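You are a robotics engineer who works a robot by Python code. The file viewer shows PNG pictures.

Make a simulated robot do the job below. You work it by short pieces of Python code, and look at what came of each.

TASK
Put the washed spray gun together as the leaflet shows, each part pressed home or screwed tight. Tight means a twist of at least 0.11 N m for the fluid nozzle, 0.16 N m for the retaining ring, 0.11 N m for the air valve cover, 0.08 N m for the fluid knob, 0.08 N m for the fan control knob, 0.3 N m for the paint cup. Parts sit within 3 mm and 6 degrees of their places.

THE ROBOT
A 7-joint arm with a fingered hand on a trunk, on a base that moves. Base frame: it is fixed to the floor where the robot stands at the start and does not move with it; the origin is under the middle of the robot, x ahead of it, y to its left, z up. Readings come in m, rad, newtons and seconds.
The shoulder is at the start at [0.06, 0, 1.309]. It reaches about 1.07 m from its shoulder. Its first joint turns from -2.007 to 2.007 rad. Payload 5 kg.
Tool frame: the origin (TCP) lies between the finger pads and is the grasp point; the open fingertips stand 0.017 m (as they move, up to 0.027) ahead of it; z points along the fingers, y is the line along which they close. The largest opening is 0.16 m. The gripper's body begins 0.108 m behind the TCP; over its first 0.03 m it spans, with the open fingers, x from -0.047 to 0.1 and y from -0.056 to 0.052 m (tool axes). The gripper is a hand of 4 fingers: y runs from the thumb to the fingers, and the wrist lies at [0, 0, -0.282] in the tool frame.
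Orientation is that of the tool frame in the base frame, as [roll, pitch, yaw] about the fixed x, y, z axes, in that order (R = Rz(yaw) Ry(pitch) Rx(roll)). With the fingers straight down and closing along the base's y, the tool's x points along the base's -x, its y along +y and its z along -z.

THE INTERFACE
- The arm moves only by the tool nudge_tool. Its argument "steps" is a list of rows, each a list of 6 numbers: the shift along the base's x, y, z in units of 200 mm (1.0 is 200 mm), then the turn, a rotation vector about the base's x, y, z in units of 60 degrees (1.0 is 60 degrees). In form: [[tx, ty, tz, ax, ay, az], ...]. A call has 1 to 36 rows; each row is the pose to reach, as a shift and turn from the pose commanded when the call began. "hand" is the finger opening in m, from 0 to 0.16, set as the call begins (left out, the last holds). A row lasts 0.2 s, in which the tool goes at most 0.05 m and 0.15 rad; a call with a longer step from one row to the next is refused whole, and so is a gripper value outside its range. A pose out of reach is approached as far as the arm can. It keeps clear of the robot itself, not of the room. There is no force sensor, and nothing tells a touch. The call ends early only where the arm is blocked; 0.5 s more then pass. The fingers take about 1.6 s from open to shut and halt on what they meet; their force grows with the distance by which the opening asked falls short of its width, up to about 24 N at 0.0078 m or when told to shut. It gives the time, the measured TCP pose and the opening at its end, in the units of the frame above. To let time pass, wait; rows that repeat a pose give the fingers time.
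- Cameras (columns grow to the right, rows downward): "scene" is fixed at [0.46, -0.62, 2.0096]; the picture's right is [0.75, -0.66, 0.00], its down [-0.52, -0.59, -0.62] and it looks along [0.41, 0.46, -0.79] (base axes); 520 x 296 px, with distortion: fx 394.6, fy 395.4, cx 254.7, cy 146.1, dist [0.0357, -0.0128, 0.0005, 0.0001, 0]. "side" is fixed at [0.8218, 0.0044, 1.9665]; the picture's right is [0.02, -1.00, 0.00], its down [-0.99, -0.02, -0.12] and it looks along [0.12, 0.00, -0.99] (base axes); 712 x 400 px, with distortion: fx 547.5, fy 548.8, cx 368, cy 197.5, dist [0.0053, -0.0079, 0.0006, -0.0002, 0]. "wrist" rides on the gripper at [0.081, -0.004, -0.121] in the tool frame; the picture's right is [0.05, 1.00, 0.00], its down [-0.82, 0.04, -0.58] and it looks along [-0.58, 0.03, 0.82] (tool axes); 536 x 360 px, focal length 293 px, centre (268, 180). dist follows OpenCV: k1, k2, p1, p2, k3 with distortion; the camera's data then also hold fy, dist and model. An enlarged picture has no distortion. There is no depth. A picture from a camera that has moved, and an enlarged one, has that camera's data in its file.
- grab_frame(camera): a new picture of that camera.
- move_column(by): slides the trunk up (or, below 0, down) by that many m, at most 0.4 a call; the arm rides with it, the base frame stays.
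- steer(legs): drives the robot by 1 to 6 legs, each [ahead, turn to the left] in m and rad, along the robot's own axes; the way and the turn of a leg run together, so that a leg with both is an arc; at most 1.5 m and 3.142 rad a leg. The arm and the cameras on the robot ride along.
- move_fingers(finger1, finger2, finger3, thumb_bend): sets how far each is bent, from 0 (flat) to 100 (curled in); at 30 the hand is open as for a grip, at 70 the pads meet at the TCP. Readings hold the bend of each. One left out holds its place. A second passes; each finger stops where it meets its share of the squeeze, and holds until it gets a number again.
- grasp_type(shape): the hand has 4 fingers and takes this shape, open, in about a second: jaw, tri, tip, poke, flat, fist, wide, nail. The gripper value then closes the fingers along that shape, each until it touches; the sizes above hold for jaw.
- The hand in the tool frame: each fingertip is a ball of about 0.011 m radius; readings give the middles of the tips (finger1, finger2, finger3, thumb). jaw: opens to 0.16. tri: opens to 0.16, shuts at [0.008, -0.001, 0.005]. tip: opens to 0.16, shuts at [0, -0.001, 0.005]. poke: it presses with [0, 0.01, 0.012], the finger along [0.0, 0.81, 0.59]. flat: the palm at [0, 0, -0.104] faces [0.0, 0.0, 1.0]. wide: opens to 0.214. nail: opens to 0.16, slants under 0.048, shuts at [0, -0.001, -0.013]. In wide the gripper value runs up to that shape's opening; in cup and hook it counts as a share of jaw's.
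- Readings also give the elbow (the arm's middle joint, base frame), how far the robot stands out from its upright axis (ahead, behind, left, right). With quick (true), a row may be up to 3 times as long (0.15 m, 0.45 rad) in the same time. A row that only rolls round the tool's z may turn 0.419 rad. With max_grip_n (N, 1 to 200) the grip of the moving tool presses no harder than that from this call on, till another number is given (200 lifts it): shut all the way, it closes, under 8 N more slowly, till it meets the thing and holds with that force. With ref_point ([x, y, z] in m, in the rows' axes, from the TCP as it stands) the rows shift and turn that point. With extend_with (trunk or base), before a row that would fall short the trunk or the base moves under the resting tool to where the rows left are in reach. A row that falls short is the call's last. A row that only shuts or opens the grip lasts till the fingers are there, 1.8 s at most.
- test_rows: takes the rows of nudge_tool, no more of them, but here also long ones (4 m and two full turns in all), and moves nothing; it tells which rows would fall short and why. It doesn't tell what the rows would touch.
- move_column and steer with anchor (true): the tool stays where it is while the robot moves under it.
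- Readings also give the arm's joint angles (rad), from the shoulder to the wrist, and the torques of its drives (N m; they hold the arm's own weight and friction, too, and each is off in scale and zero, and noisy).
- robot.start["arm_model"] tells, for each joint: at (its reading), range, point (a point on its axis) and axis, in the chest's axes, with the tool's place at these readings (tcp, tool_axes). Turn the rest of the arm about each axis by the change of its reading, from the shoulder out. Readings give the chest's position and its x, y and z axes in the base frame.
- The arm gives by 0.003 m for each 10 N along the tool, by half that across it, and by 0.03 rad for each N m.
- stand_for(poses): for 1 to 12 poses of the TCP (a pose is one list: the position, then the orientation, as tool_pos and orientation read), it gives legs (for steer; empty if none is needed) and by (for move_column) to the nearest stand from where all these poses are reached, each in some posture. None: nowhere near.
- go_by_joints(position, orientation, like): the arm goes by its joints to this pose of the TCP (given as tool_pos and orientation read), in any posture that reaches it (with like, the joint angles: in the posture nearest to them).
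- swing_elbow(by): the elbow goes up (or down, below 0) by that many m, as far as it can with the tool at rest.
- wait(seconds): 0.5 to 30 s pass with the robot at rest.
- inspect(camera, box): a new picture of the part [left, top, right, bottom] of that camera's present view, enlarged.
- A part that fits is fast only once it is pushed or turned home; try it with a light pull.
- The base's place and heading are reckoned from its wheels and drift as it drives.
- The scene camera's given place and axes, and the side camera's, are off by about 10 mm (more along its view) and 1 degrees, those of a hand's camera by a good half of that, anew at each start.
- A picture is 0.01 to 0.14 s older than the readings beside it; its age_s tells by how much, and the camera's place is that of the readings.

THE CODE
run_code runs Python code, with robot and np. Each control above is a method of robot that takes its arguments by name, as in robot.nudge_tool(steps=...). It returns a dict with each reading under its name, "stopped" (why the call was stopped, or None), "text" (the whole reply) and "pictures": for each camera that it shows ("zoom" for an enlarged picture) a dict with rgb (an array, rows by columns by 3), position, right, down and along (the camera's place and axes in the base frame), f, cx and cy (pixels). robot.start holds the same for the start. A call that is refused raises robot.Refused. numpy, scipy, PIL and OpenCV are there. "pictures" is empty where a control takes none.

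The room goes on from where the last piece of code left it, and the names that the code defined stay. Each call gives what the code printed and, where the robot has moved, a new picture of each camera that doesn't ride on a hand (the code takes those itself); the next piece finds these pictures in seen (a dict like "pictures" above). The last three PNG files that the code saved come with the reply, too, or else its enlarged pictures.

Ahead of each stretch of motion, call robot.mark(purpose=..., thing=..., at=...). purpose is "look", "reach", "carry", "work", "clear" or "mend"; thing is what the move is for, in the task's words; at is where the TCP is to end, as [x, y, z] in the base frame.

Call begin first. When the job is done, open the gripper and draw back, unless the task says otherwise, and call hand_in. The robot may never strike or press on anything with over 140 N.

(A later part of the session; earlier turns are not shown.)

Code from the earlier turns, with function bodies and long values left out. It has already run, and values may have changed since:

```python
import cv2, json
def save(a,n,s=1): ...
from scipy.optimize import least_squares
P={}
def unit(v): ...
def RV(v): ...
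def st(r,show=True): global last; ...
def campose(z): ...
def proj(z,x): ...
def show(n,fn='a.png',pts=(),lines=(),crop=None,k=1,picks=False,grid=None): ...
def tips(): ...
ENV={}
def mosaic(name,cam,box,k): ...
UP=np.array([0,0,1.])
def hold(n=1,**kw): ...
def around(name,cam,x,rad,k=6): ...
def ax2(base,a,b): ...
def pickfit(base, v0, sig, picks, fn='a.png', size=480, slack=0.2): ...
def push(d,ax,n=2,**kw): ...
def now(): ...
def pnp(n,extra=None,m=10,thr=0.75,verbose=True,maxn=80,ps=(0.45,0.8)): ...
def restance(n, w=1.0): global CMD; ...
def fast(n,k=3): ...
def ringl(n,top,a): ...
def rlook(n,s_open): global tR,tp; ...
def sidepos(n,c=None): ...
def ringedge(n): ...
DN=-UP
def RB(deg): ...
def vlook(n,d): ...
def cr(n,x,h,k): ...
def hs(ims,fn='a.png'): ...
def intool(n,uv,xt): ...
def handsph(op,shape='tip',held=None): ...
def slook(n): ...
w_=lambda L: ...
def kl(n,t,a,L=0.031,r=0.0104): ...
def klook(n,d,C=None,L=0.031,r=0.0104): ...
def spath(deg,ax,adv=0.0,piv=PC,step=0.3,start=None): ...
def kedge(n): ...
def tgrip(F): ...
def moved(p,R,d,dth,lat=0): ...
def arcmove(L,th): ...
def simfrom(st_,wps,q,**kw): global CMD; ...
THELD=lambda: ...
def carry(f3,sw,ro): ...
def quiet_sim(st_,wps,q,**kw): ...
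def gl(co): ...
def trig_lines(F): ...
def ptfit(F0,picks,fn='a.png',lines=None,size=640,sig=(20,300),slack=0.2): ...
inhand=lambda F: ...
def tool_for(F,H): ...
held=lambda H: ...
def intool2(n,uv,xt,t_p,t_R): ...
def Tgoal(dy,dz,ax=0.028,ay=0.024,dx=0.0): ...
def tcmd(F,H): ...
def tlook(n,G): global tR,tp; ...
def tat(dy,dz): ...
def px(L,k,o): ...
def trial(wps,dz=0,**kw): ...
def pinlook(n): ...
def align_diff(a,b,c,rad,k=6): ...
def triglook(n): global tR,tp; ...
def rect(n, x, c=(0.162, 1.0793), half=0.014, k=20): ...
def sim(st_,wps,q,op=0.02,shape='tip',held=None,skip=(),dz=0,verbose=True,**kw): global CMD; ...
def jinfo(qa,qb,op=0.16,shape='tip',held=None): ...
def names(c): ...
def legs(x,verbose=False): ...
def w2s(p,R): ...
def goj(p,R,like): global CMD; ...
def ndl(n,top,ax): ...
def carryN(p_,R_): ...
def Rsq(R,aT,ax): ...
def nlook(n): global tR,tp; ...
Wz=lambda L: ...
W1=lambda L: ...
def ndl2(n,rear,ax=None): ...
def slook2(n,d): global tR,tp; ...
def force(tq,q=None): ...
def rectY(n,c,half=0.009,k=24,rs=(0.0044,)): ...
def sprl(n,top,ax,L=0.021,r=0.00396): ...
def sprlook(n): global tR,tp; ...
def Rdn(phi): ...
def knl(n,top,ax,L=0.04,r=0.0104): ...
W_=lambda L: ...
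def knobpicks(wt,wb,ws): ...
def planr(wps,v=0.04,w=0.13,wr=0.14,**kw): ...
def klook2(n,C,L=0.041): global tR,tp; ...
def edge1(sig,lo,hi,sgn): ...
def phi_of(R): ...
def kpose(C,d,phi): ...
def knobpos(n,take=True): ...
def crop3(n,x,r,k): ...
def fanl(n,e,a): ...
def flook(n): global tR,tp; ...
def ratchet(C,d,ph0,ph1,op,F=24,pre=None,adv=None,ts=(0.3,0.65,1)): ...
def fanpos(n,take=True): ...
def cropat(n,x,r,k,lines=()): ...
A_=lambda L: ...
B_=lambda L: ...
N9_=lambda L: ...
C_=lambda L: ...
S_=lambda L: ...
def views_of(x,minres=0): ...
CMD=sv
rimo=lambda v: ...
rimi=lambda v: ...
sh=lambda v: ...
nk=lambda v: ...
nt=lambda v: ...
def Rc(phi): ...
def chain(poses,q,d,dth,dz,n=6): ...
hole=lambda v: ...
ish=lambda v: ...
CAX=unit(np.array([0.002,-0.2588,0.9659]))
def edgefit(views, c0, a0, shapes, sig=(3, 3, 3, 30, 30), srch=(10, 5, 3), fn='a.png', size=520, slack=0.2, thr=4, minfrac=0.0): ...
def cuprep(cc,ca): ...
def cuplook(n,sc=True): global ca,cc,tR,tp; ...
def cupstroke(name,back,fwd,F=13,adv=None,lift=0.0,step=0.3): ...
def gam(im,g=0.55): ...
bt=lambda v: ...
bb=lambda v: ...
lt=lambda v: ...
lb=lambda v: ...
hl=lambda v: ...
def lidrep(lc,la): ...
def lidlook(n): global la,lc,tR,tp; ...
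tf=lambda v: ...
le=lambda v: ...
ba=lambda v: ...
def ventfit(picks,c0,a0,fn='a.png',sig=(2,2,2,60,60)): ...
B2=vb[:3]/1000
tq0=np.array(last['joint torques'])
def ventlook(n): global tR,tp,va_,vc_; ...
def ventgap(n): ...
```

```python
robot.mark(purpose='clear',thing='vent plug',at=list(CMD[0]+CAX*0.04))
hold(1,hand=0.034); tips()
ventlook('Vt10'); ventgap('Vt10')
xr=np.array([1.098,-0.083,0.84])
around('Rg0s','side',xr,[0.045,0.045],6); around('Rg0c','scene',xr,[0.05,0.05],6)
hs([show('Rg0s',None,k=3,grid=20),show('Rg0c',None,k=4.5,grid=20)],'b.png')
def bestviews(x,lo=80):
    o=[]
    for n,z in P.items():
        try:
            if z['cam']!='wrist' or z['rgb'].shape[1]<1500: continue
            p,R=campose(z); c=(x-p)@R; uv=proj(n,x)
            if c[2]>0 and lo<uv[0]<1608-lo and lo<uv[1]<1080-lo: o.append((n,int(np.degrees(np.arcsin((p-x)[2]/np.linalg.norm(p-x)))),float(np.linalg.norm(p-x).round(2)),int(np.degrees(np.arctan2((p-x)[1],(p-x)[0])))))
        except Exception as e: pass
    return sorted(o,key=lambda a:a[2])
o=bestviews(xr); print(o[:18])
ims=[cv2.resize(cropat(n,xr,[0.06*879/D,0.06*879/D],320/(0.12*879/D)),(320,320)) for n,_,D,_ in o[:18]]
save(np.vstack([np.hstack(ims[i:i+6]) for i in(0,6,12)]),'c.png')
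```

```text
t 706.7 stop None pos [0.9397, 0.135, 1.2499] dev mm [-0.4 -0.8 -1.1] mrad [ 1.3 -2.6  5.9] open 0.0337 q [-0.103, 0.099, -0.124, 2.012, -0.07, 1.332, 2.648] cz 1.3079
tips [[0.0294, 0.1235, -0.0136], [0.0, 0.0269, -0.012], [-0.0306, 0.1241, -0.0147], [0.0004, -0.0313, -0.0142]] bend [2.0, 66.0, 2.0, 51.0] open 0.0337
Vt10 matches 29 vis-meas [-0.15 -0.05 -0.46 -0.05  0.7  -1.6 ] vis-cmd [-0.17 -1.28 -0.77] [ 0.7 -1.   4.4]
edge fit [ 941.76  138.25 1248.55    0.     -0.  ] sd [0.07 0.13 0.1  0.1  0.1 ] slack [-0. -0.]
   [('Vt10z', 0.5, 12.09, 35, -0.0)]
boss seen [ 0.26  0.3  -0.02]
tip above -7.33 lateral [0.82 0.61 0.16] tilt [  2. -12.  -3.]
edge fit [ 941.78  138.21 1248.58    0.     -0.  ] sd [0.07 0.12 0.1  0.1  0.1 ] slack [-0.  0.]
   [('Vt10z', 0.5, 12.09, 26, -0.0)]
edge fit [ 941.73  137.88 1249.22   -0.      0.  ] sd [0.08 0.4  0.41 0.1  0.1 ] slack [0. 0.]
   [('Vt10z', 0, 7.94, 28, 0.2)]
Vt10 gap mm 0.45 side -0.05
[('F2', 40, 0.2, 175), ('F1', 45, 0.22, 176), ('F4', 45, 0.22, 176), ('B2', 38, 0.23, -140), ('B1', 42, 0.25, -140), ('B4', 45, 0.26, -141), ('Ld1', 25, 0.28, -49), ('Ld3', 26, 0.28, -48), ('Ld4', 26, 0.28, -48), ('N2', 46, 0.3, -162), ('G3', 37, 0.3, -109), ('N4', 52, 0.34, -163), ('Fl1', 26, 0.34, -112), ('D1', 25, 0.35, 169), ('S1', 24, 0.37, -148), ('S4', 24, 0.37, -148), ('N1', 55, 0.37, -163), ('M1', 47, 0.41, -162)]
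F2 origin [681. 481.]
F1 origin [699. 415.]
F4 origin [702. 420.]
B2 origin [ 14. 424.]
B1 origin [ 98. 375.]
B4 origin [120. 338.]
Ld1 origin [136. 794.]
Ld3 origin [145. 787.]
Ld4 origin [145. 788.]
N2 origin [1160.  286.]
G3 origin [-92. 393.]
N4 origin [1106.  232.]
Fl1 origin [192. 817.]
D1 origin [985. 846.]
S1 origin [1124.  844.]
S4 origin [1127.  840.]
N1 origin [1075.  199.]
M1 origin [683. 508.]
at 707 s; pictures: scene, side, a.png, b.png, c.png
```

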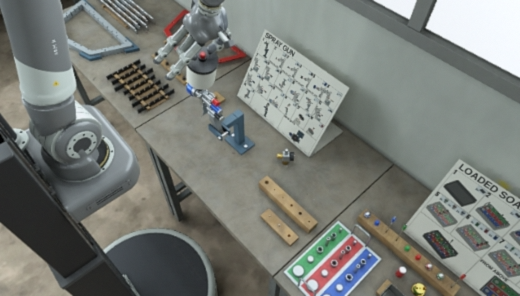

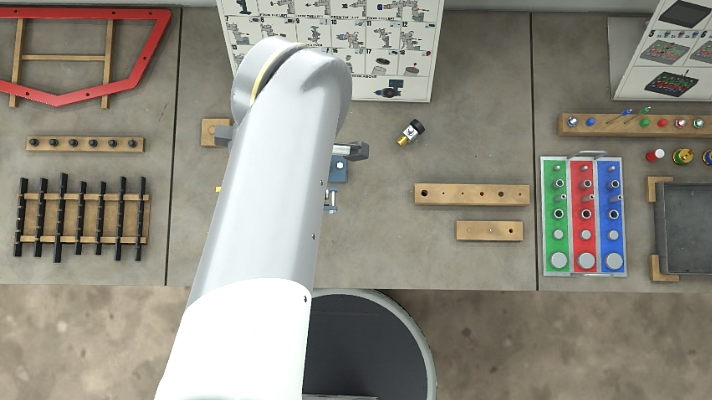

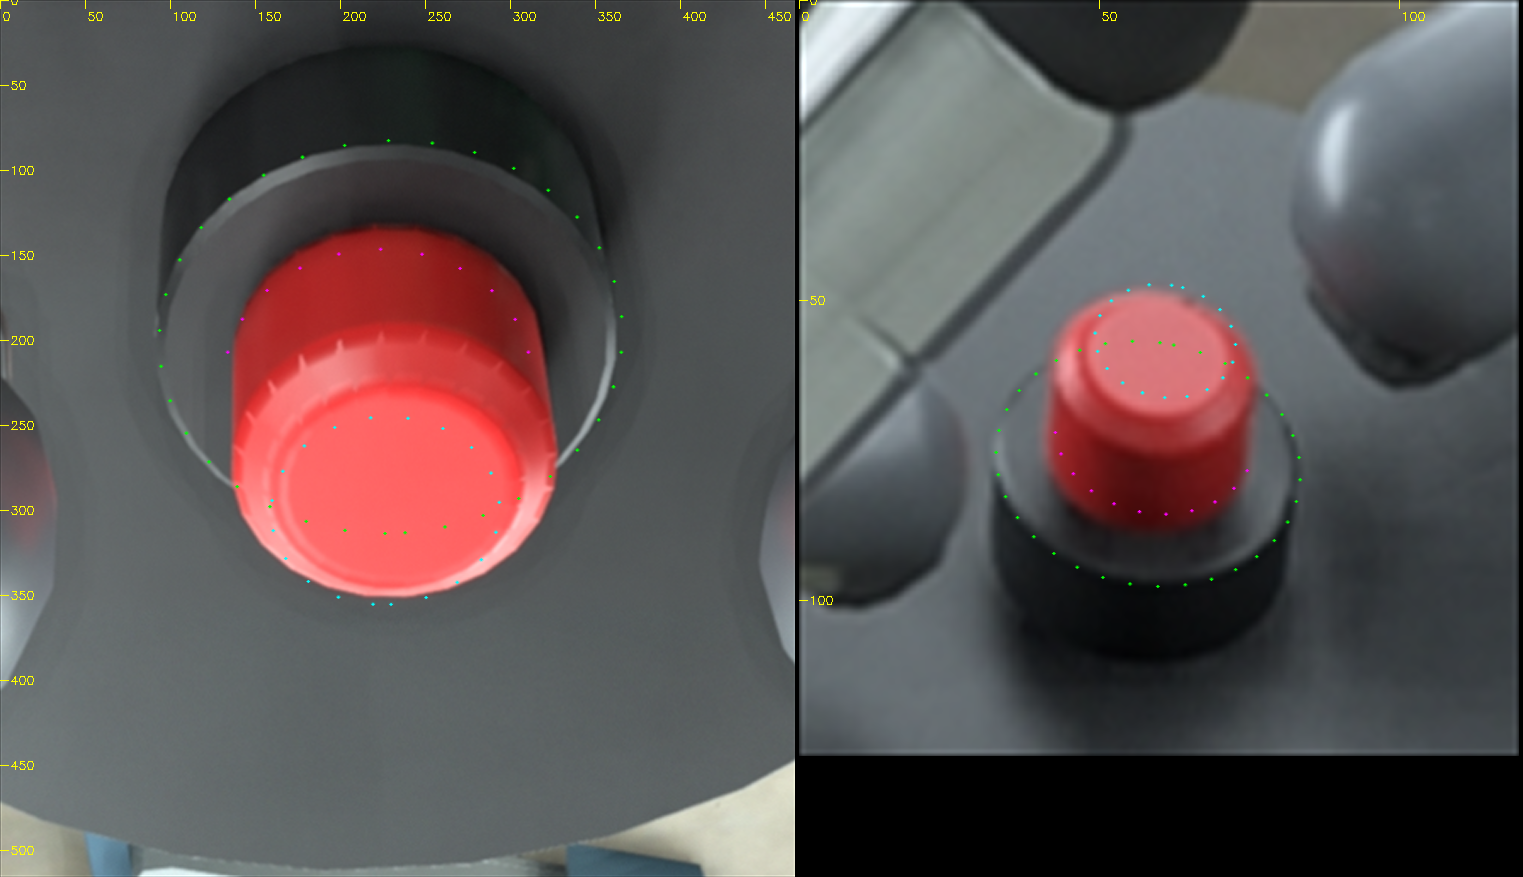

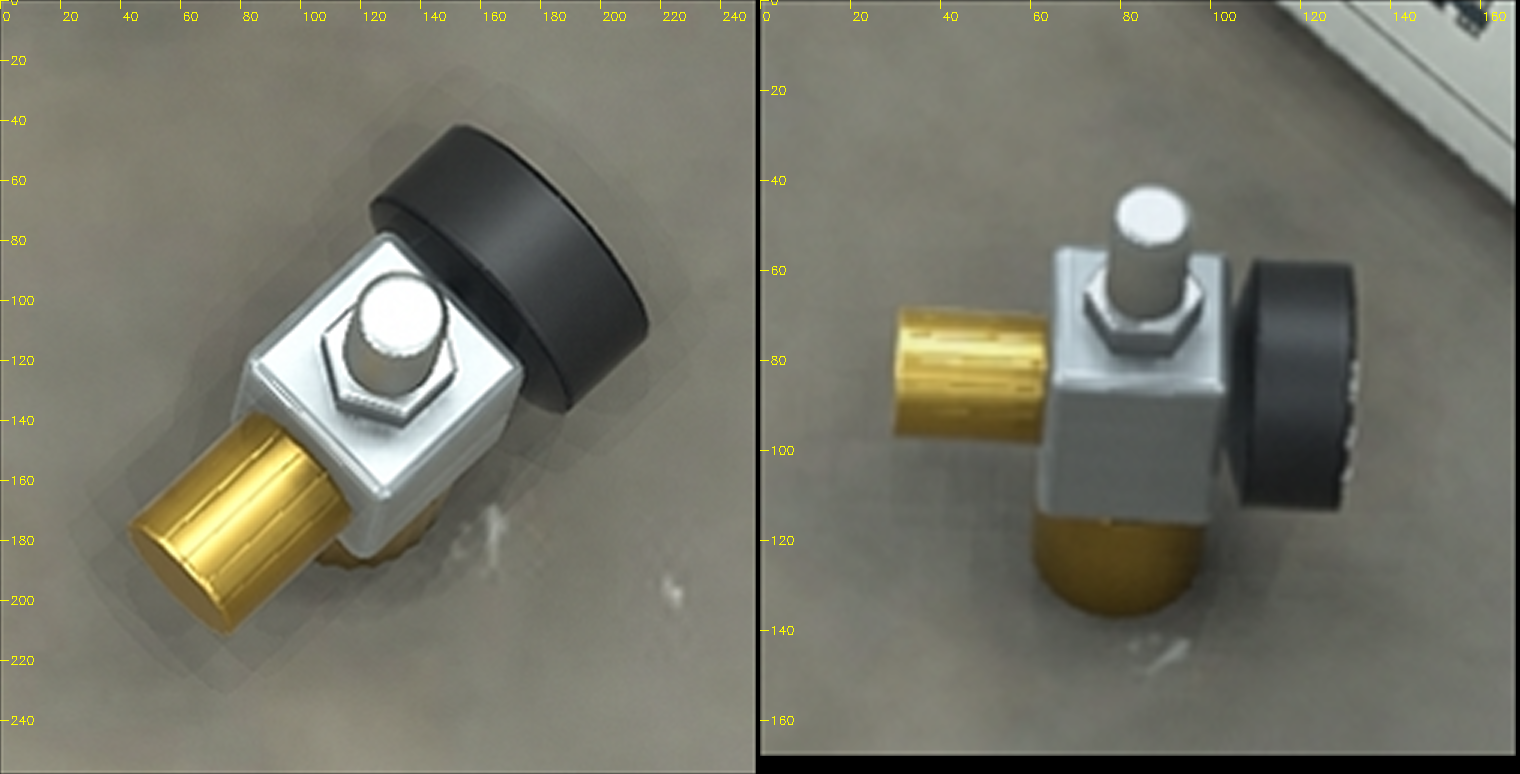

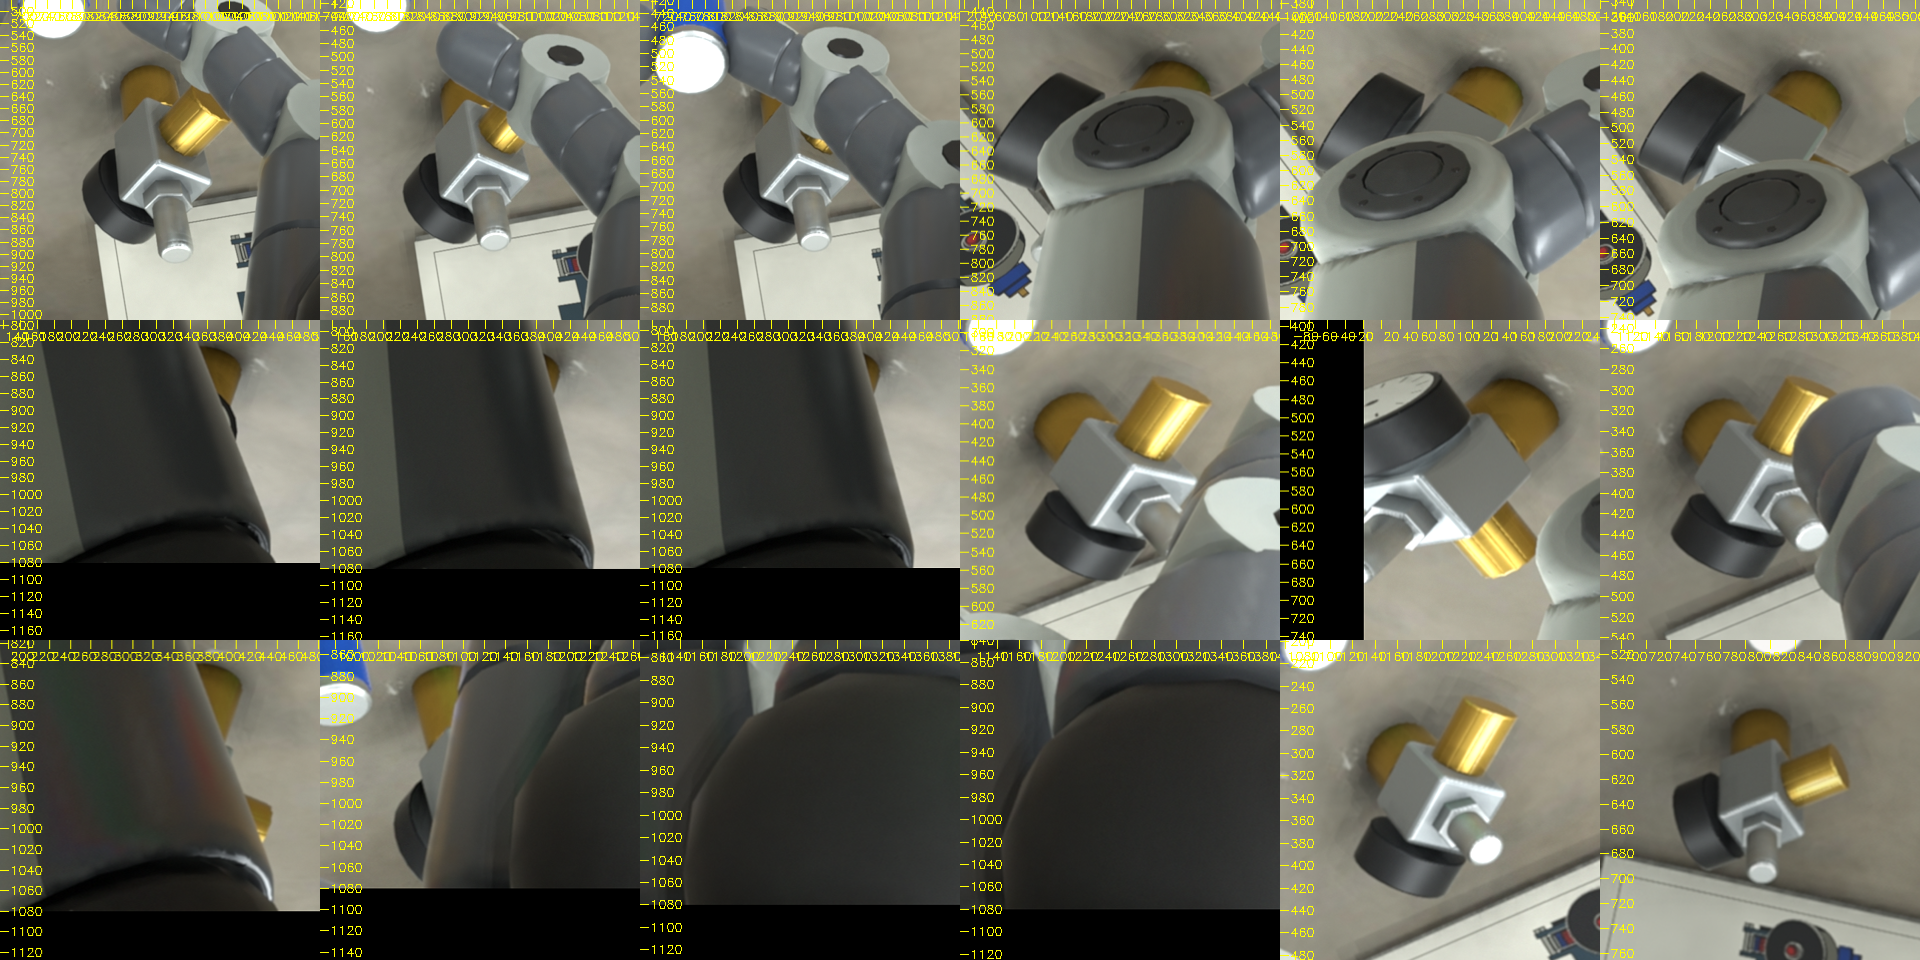

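```python
hs([show('F2',None,crop=(800,570,1080,930),k=2.6,grid=20),show('N1',None,crop=(1130,235,1300,450),k=4.4,grid=20)],'a.png')
xi=np.array([0.941,0.10,0.915]); o=bestviews(xi,40); o=[a for a in o if a[1]<35]; print(o[:24])
ims=[cv2.resize(cropat(n,xi,[0.06*879/D,0.06*879/D],320/(0.12*879/D)),(320,320)) for n,_,D,_ in o[:18]]
ims+=[np.zeros((320,320,3),np.uint8)]*(18-len(ims))
save(np.vstack([np.hstack(ims[i:i+6]) for i in(0,6,12)]),'c.png')
for k in('inlet','handle','handle2','clamp','clampbolt','post','beam','plate'): print(k,ENV[k])
```

```text
[('T5', -15, 0.21, 165), ('Tr1', 29, 0.24, 130), ('Tr2', 31, 0.25, 130), ('Tr3', 29, 0.25, 130), ('Tr4', 23, 0.27, 140), ('Pn6', 34, 0.29, 142), ('N6', 34, 0.34, -104), ('Cu2', 23, 0.39, 61), ('Cu3', 23, 0.4, 61), ('E0', 34, 0.41, 79), ('Cu4', 29, 0.42, 61)]
T5 origin [143. 153.]
Tr1 origin [ 11. 521.]
Tr2 origin [-24. 531.]
Tr3 origin [ 22. 529.]
Tr4 origin [187. 396.]
Pn6 origin [-25. 369.]
N6 origin [297. 342.]
Cu2 origin [300. 896.]
Cu3 origin [303. 901.]
E0 origin [757. 403.]
Cu4 origin [347. 792.]
inlet ('c', array([0.941, 0.099, 0.903]), array([0.941, 0.099, 0.933]), 0.008)
handle ('b', array([0.9295, 0.089 , 0.928 ]), array([0.9535, 0.125 , 0.982 ]))
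handle2 ('b', array([0.9295, 0.097 , 0.982 ]), array([0.9535, 0.135 , 1.022 ]))
clamp ('b', array([0.9195, 0.059 , 0.939 ]), array([0.9625, 0.131 , 0.97  ]))
clampbolt ('b', array([0.9115, 0.06  , 0.947 ]), array([0.9205, 0.074 , 0.962 ]))
post ('b', array([1.0165, 0.085 , 0.7975]), array([1.0475, 0.116 , 0.969 ]))
beam ('b', array([0.9615, 0.085 , 0.939 ]), array([1.0245, 0.116 , 0.969 ]))
plate ('b', array([0.9975, 0.05  , 0.7975]), array([1.0685, 0.151 , 0.812 ]))
at 707 s; pictures: a.png, c.png
```

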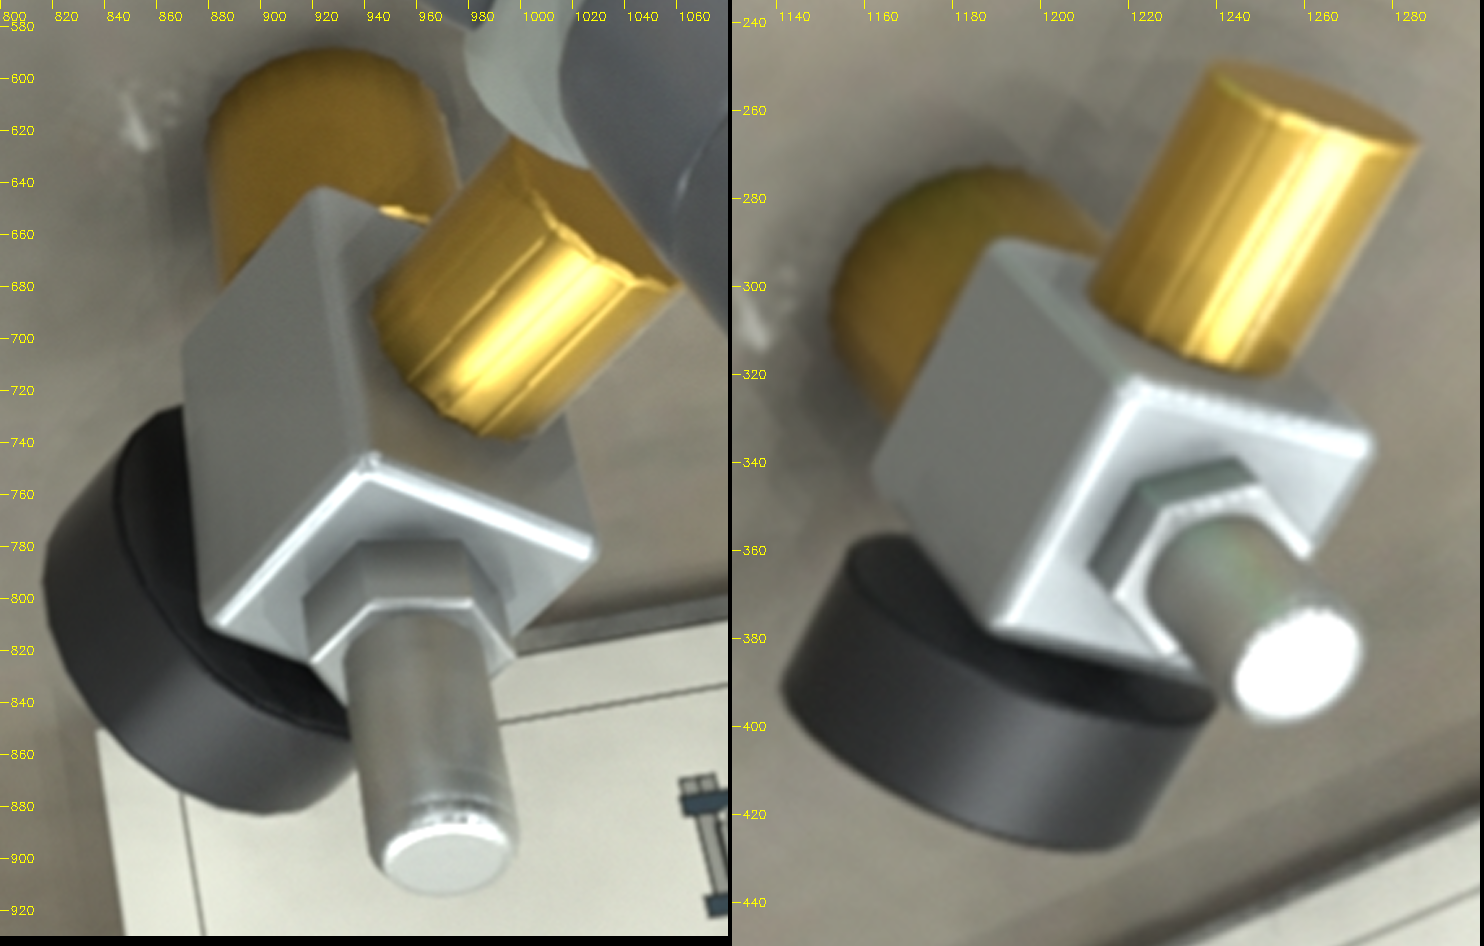

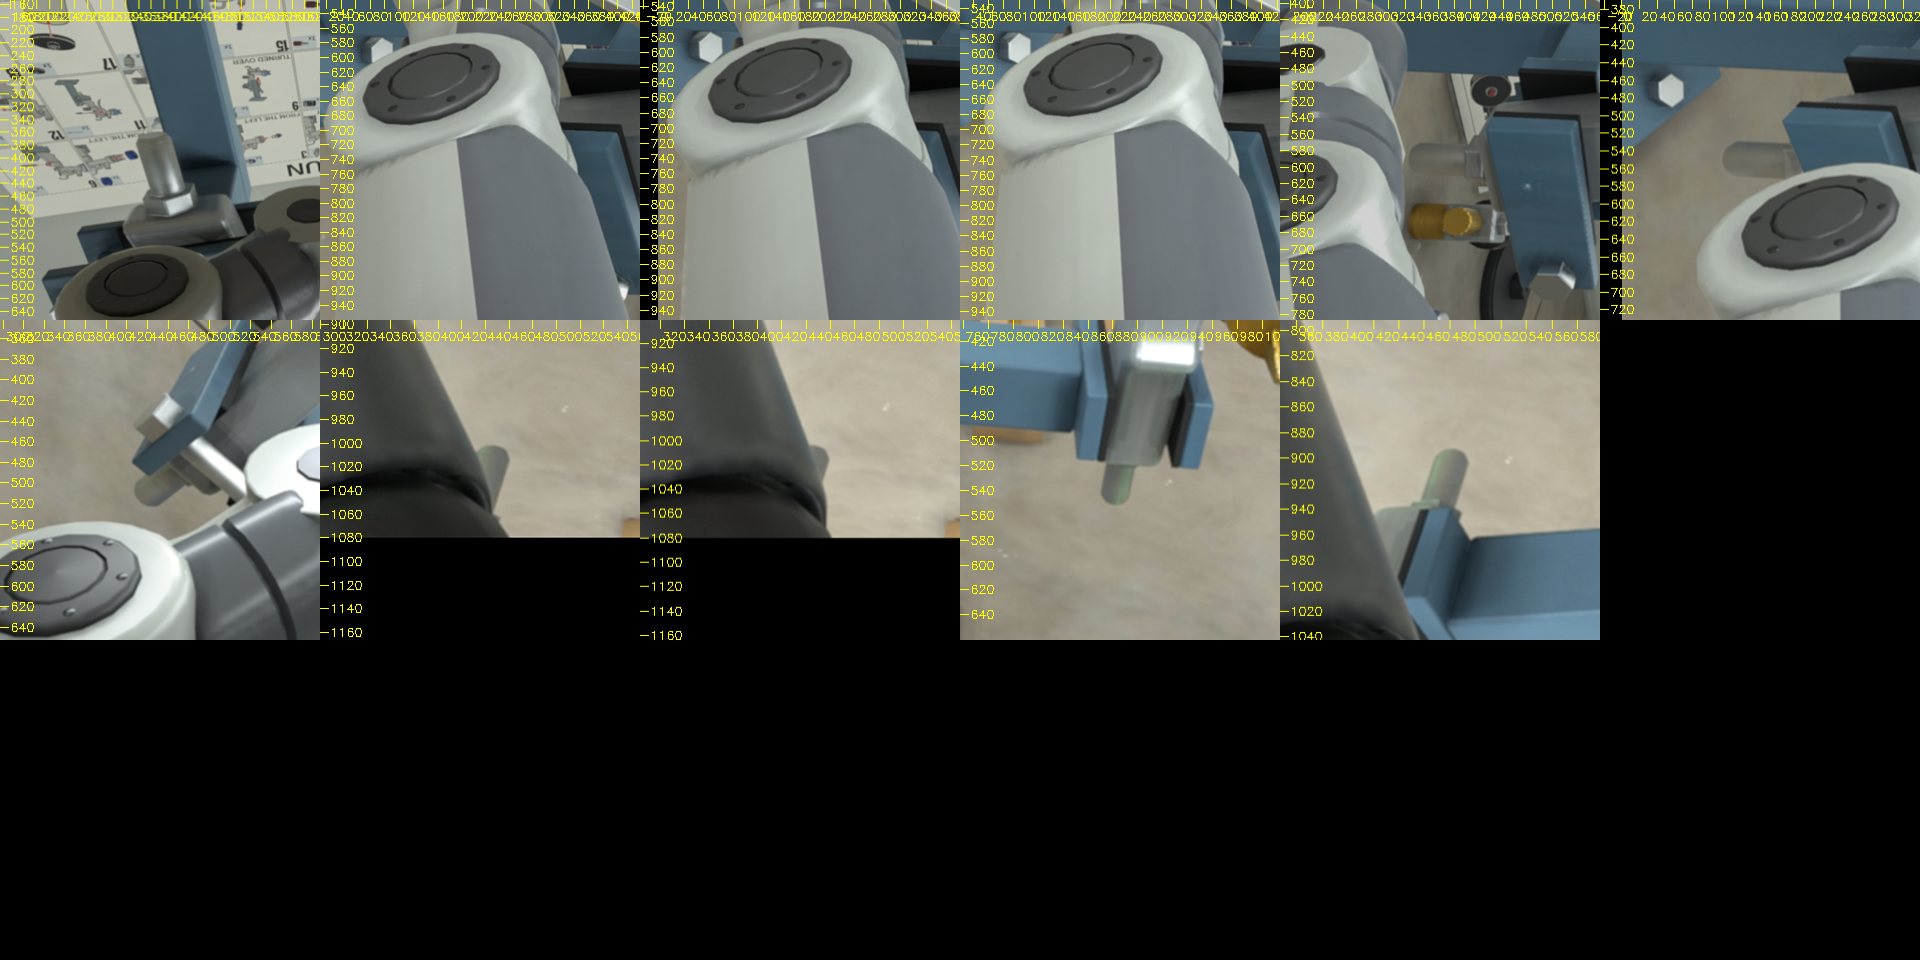

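```python
RGN=['L','rn','rc','a1','a2','hg','hs','ag','rg','g1','g2','rk','k2']; RG=dict(zip(RGN,[76,5.5,11,26,54,11,11,40,17,14,27,8,32]))
def rgcurve(nm,D):
    th=np.linspace(0,2*np.pi,121); c,s=np.cos(th),np.sin(th); o=np.ones_like(th)
    if isinstance(nm,tuple):
        if nm[0]=='e': return np.array([[nm[1]*(D['hg']-.35),nm[2]*(D['hs']-.35),D['a1']+2],[nm[1]*(D['hg']-.35),nm[2]*(D['hs']-.35),D['a2']-2]])
        return np.array([[nm[0]*(D['hg']-.4),nm[1]*(D['hs']-.4),D['a1']+.4 if nm[2]<0 else D['a2']-.4]])
    return {'cb':np.c_[c*D['rc'],s*D['rc'],o*0.3],'ct':np.c_[c*D['rc'],s*D['rc'],o*D['a1']],'nt':np.c_[c*(D['rn']-.3),s*(D['rn']-.3),o*(D['L']-.4)],'gf':np.c_[o*D['g2'],c*D['rg'],D['ag']+s*D['rg']],'gb':np.c_[o*D['g1'],c*D['rg'],D['ag']+s*D['rg']],
      'ke':np.c_[-o*D['k2'],c*D['rk'],D['ag']+s*D['rk']],'kb':np.c_[-o*D['hg'],c*D['rk'],D['ag']+s*D['rk']]}[nm]
RGALL=['cb','ct','nt','gf','gb','ke','kb']
def rgdraw(n,p,R,D=None):
    D=D or RG; L=[(rgcurve(k,D)[::2]@R.T)/1000+p for k in RGALL]
    C=lambda a,b,c:(rgcurve((a,b,c),D)[0]@R.T)/1000+p
    for c in(-1,1): L.append(np.array([C(1,1,c),C(1,-1,c),C(-1,-1,c),C(-1,1,c),C(1,1,c)]))
    for a in(-1,1):
        for b in(-1,1): L.append(np.array([C(a,b,-1),C(a,b,1)]))
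    return L
def rgfit(p0,R0_,picks,free=False,sig=(5,5,5,100,100,100),fn='a.png',size=460,slack=0.3):
    views=list(picks); B={n:campose(n)[1][:,:2] for n in views}; d0=np.array([RG[k] for k in RGN],float); nd=len(RGN) if free else 0; k=6+nd
    def un(v): return p0+v[:3]/1000,RV(v[3:6]/1000)@R0_,(dict(zip(RGN,d0+v[6:k])) if free else RG)
    def f(v):
        p,R,D=un(v); o=[]
        for i,n in enumerate(views):
            sc,L=picks[n]; pp=p+B[n]@v[k+2*i:k+2*i+2]/1000
            for nm,uvs in L:
                c=proj(n,rgcurve(nm,D)@R.T/1000+pp)
                for uv in uvs:
                    u=np.array(uv,float)/sc
                    if len(c)==1: o+=list((u-c[0])*0.7); continue
                    a_=c[:-1];d=c[1:]-a_; t=((u-a_)*d).sum(1)/(d*d).sum(1); tc=np.clip(t,0,1) if len(c)>2 else t; Dd=np.linalg.norm(a_+tc[:,None]*d-u,axis=1); j=Dd.argmin()
                    o.append((d[j,0]*(u-a_[j])[1]-d[j,1]*(u-a_[j])[0])/np.linalg.norm(d[j]))
        sl=np.concatenate([[slack*(0.5 if P[n]['cam']=='wrist' else 1 if P[n]['cam']=='side' else 1.5)]*2 for n in views]); o=np.array(o)/0.8
        return np.r_[np.sign(o)*np.sqrt(8*(np.sqrt(1+o*o/4)-1)),v[:6]/sig,v[6:k]/4,v[k:]/sl]
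    s=least_squares(f,np.zeros(k+2*len(views))); v=s.x; p,R,D=un(v); no=len(s.fun)-len(v)
    print('p',(p*1000).round(2),'g',R[:,0].round(3),'a',R[:,2].round(3),'sd',np.sqrt(np.diag(np.linalg.pinv(s.jac.T@s.jac)))[:6].round(2),'slack',v[k:].round(2),'rms',(np.sqrt((s.fun[:no]**2).mean())*0.8).round(2),'max',(abs(s.fun[:no]).max()*.8).round(1))
    if free: print({a:round(float(b),2) for a,b in D.items()})
    if fn:
        ims=[]
        for n in views:
            L=rgdraw(n,p,R,D); pts=[np.array(uv)/picks[n][0] for _,uvs in picks[n][1] for uv in uvs]; uv=np.vstack([proj(n,c) for c in L]); lo=uv.min(0)-12;hi=uv.max(0)+12
            ims.append(show(n,None,lines=L,pts=pts,crop=(int(lo[0]),int(lo[1]),int(hi[0]),int(hi[1])),k=min(6,size/max(hi-lo))))
        hs(ims,fn)
    return (p,R,D) if free else (p,R)
def PX(L,k,o): return [(nm,px(u,k,o)) for nm,u in L]
pkr={'F2':(1,PX([((-1,-1,1),[(370,460)]),((1,-1,1),[(207,622)]),((-1,1,1),[(597,550)]),((-1,-1,-1),[(320,186)]),((1,-1,-1),[(182,345)]),('cb',[(335,46),(235,85),(415,70)]),('nt',[(383,860),(515,850),(445,895)]),('gf',[(42,580),(110,740),(265,815)]),('gb',[(115,490),(170,640),(300,730)]),('ke',[(515,135),(555,228),(635,285),(683,285)]),('kb',[(374,315),(420,405),(500,440)])],2.6,(800,570))),
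 'N1':(1,PX([((-1,-1,1),[(396,385)]),((1,-1,1),[(263,630)]),((-1,1,1),[(642,442)]),((-1,-1,-1),[(265,238)]),((1,-1,-1),[(138,470)]),('cb',[(98,310),(158,195),(258,165)]),('nt',[(503,680),(630,650),(558,722)]),('gf',[(48,685),(188,812),(348,853)]),('gb',[(116,555),(228,668),(448,726)]),('ke',[(478,66),(568,125),(688,146),(588,76)]),('kb',[(356,292),(428,350),(518,378)])],4.4,(1130,235))),
 'Rg0s':(3,[((-1,1,1),[(250,365)]),((1,1,1),[(388,233)]),((1,-1,1),[(523,370)]),((-1,-1,1),[(383,500)]),((-1,-1,-1),[(362,557)]),('nt',[(358,314),(446,314),(402,271),(402,357)]),('gf',[(462,125),(565,190),(649,322)]),('gb',[(371,208),(490,280),(568,411)]),('ke',[(128,527),(185,565),(228,635),(160,590)]),('cb',[(360,568)])]),
 'Rg0c':(4.5,[((-1,-1,1),[(292,385)]),((1,-1,1),[(465,388)]),((-1,1,1),[(297,249)]),((1,1,1),[(468,256)]),((-1,-1,-1),[(280,512)]),((1,-1,-1),[(452,522)]),('nt',[(392,185),(355,215),(430,217),(392,246)]),('cb',[(358,617),(271,548),(444,555)]),('gf',[(598,380)])])}
g0=unit(np.array([0.72,-0.69,0])); R00=np.c_[g0,np.cross(UP,g0),UP]
rp,rR,D=rgfit(np.array([1.098,-0.083,0.8005]),R00,pkr,free=True,sig=(5,5,0.5,2,2,100),size=480); RG.update(D)
hs([cropat('T5',xi,[110,110],3.5),cropat('Tr4',xi,[80,80],4.8)],'b.png')
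hs([cropat('E0',xi,[50,60],6),cropat('Cu4',xi,[50,60],6),cropat('N6',xi,[50,60],6)],'c.png')
```

```text
p [1097.06  -82.88  800.41] g [ 0.711 -0.703  0.   ] a [-0. -0.  1.] sd [0.25 0.14 0.39 1.46 1.78 3.04] slack [ 0.   -0.02 -0.    0.   -0.05 -0.05  0.17  0.1 ] rms 0.75 max 2.9
{'L': 77.84, 'rn': 5.09, 'rc': 11.73, 'a1': 23.0, 'a2': 54.47, 'hg': 11.82, 'hs': 11.39, 'ag': 39.93, 'rg': 16.8, 'g1': 16.05, 'g2': 28.81, 'rk': 8.45, 'k2': 31.89}
T5 origin [284. 294.]
Tr4 origin [302. 511.]
E0 origin [835. 471.]
Cu4 origin [423. 857.]
N6 origin [402. 437.]
at 707 s; pictures: a.png, b.png, c.png
```

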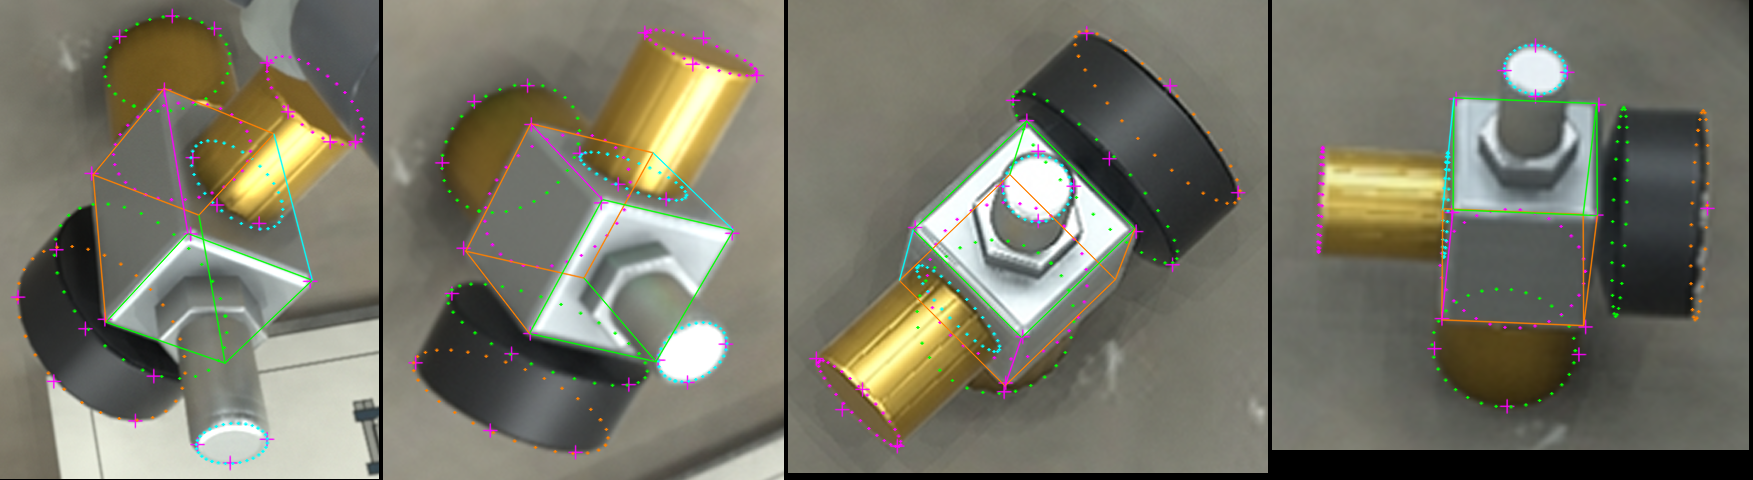

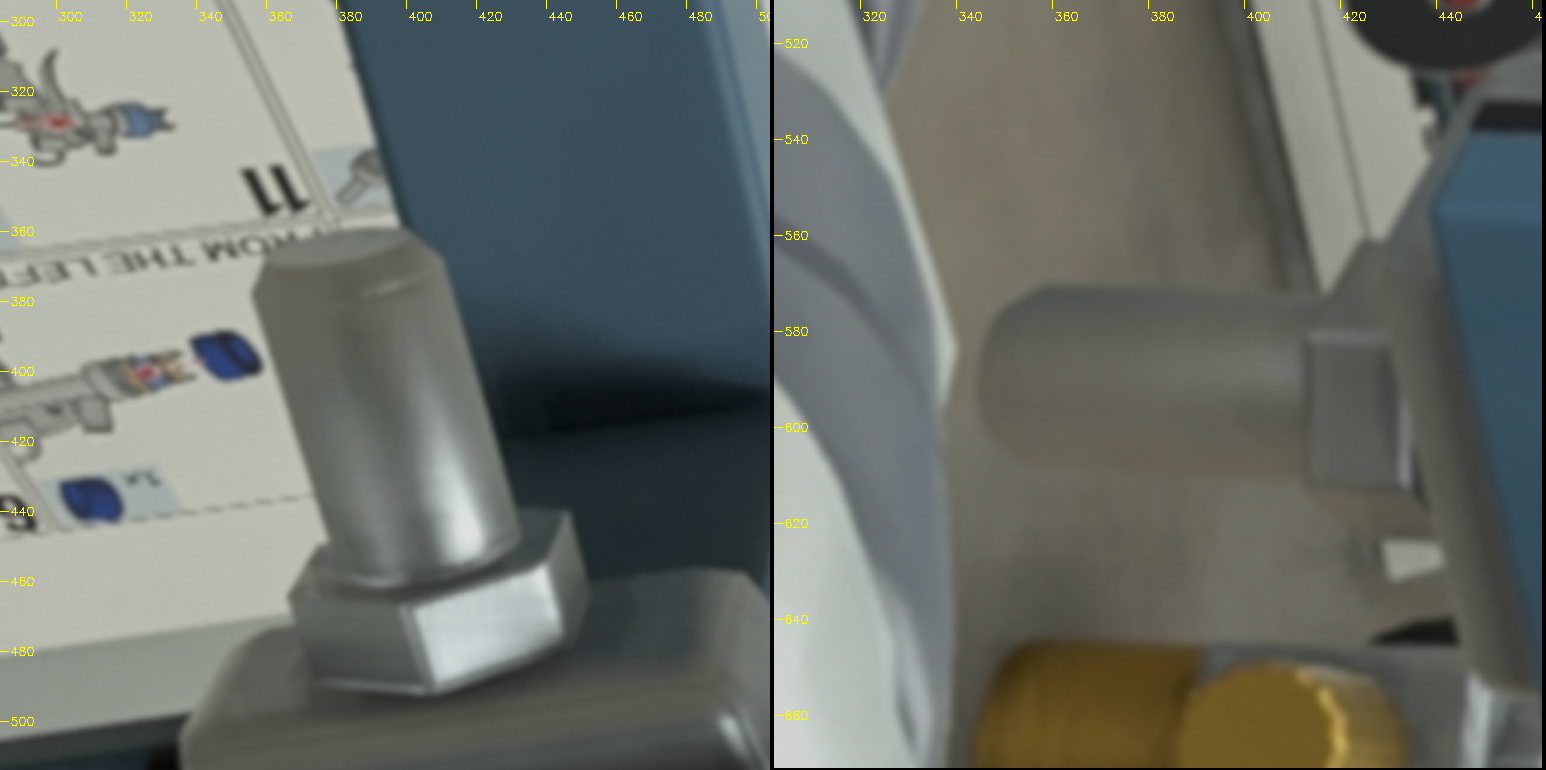

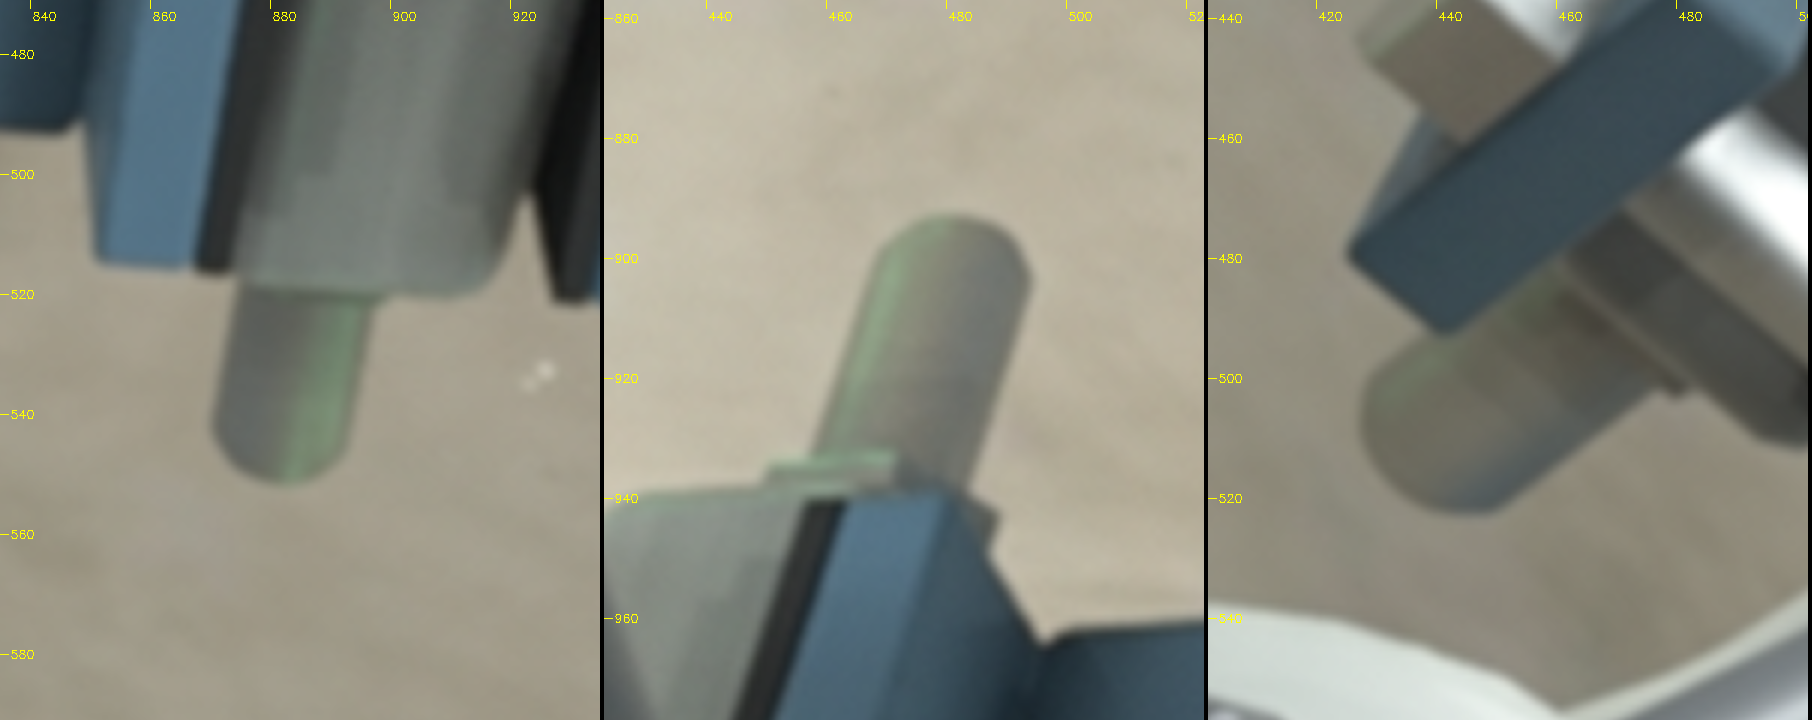

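```python
S_=lambda v:('s',2.5,19,v[5]); T_=lambda v:('a',0,v[6]); Bs=lambda v:('a',v[7],v[5])
pki={'T5':(1,[(T_,px([(268,255),(405,232),(335,228),(340,263)],3.5,(284,294))),(S_,px([(253,293),(330,540),(447,268),(521,535)],3.5,(284,294))),(Bs,px([(400,587),(470,573)],3.5,(284,294)))]),
 'Tr4':(1,[(S_,px([(276,286),(526,293),(276,470),(516,478)],4.8,(302,511))),(T_,px([(205,385)],4.8,(302,511)))]),
 'E0':(1,[(S_,px([(212,425),(238,290),(347,440),(374,310)],6,(835,471))),(T_,px([(285,487)],6,(835,471)))]),
 'Cu4':(1,[(S_,px([(268,268),(206,450),(429,280),(364,488)],6,(423,857))),(T_,px([(346,213)],6,(423,857)))]),
 'N6':(1,[(S_,px([(292,510),(442,395),(177,362)],6,(402,437))),(T_,px([(152,440)],6,(402,437)))])}
vi=pickfit(DN,[941,99,903,0,0,5.5,4.2,21],[4,4,5,20,20,1,1,4],pki,'a.png',size=330,slack=1.2)
INL=vi[:3]/1000; print(ax2(DN,vi[3],vi[4]))
mosaic('lfA','side',[296,72,326,100],6); mosaic('lfB','side',[244,68,276,98],6); mosaic('lfC','side',[368,76,410,102],6)
hs([show(n,None,k=3.4) for n in('lfA','lfB','lfC')][:2],'b.png'); show('lfC','c.png',k=4)
```

```text
fit [941.6   99.7  905.38 -10.16   0.17   5.38   3.87  20.21] sd [0.29 0.31 0.34 9.75 6.91 0.05 0.12 0.17] slack [ 0.01  0.68 -2.8  -0.27 -0.14 -0.24  0.15  0.29  0.16  0.04] 
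 res [ 0.4 -0.4  0.3  0.8 -0.2  0.3 -0.8 -0.1 -0.   0.   0.3 -0.3  0.  -0.1  0.6  0.   0.5 -0.5 -0.2  0.2 -0.3  0.  -0.1  0.2  0.2  0.2 -0.2  0.1  0.1]
[-0.0102  0.0002 -0.9999]
at 707 s; pictures: a.png, b.png, c.png
```

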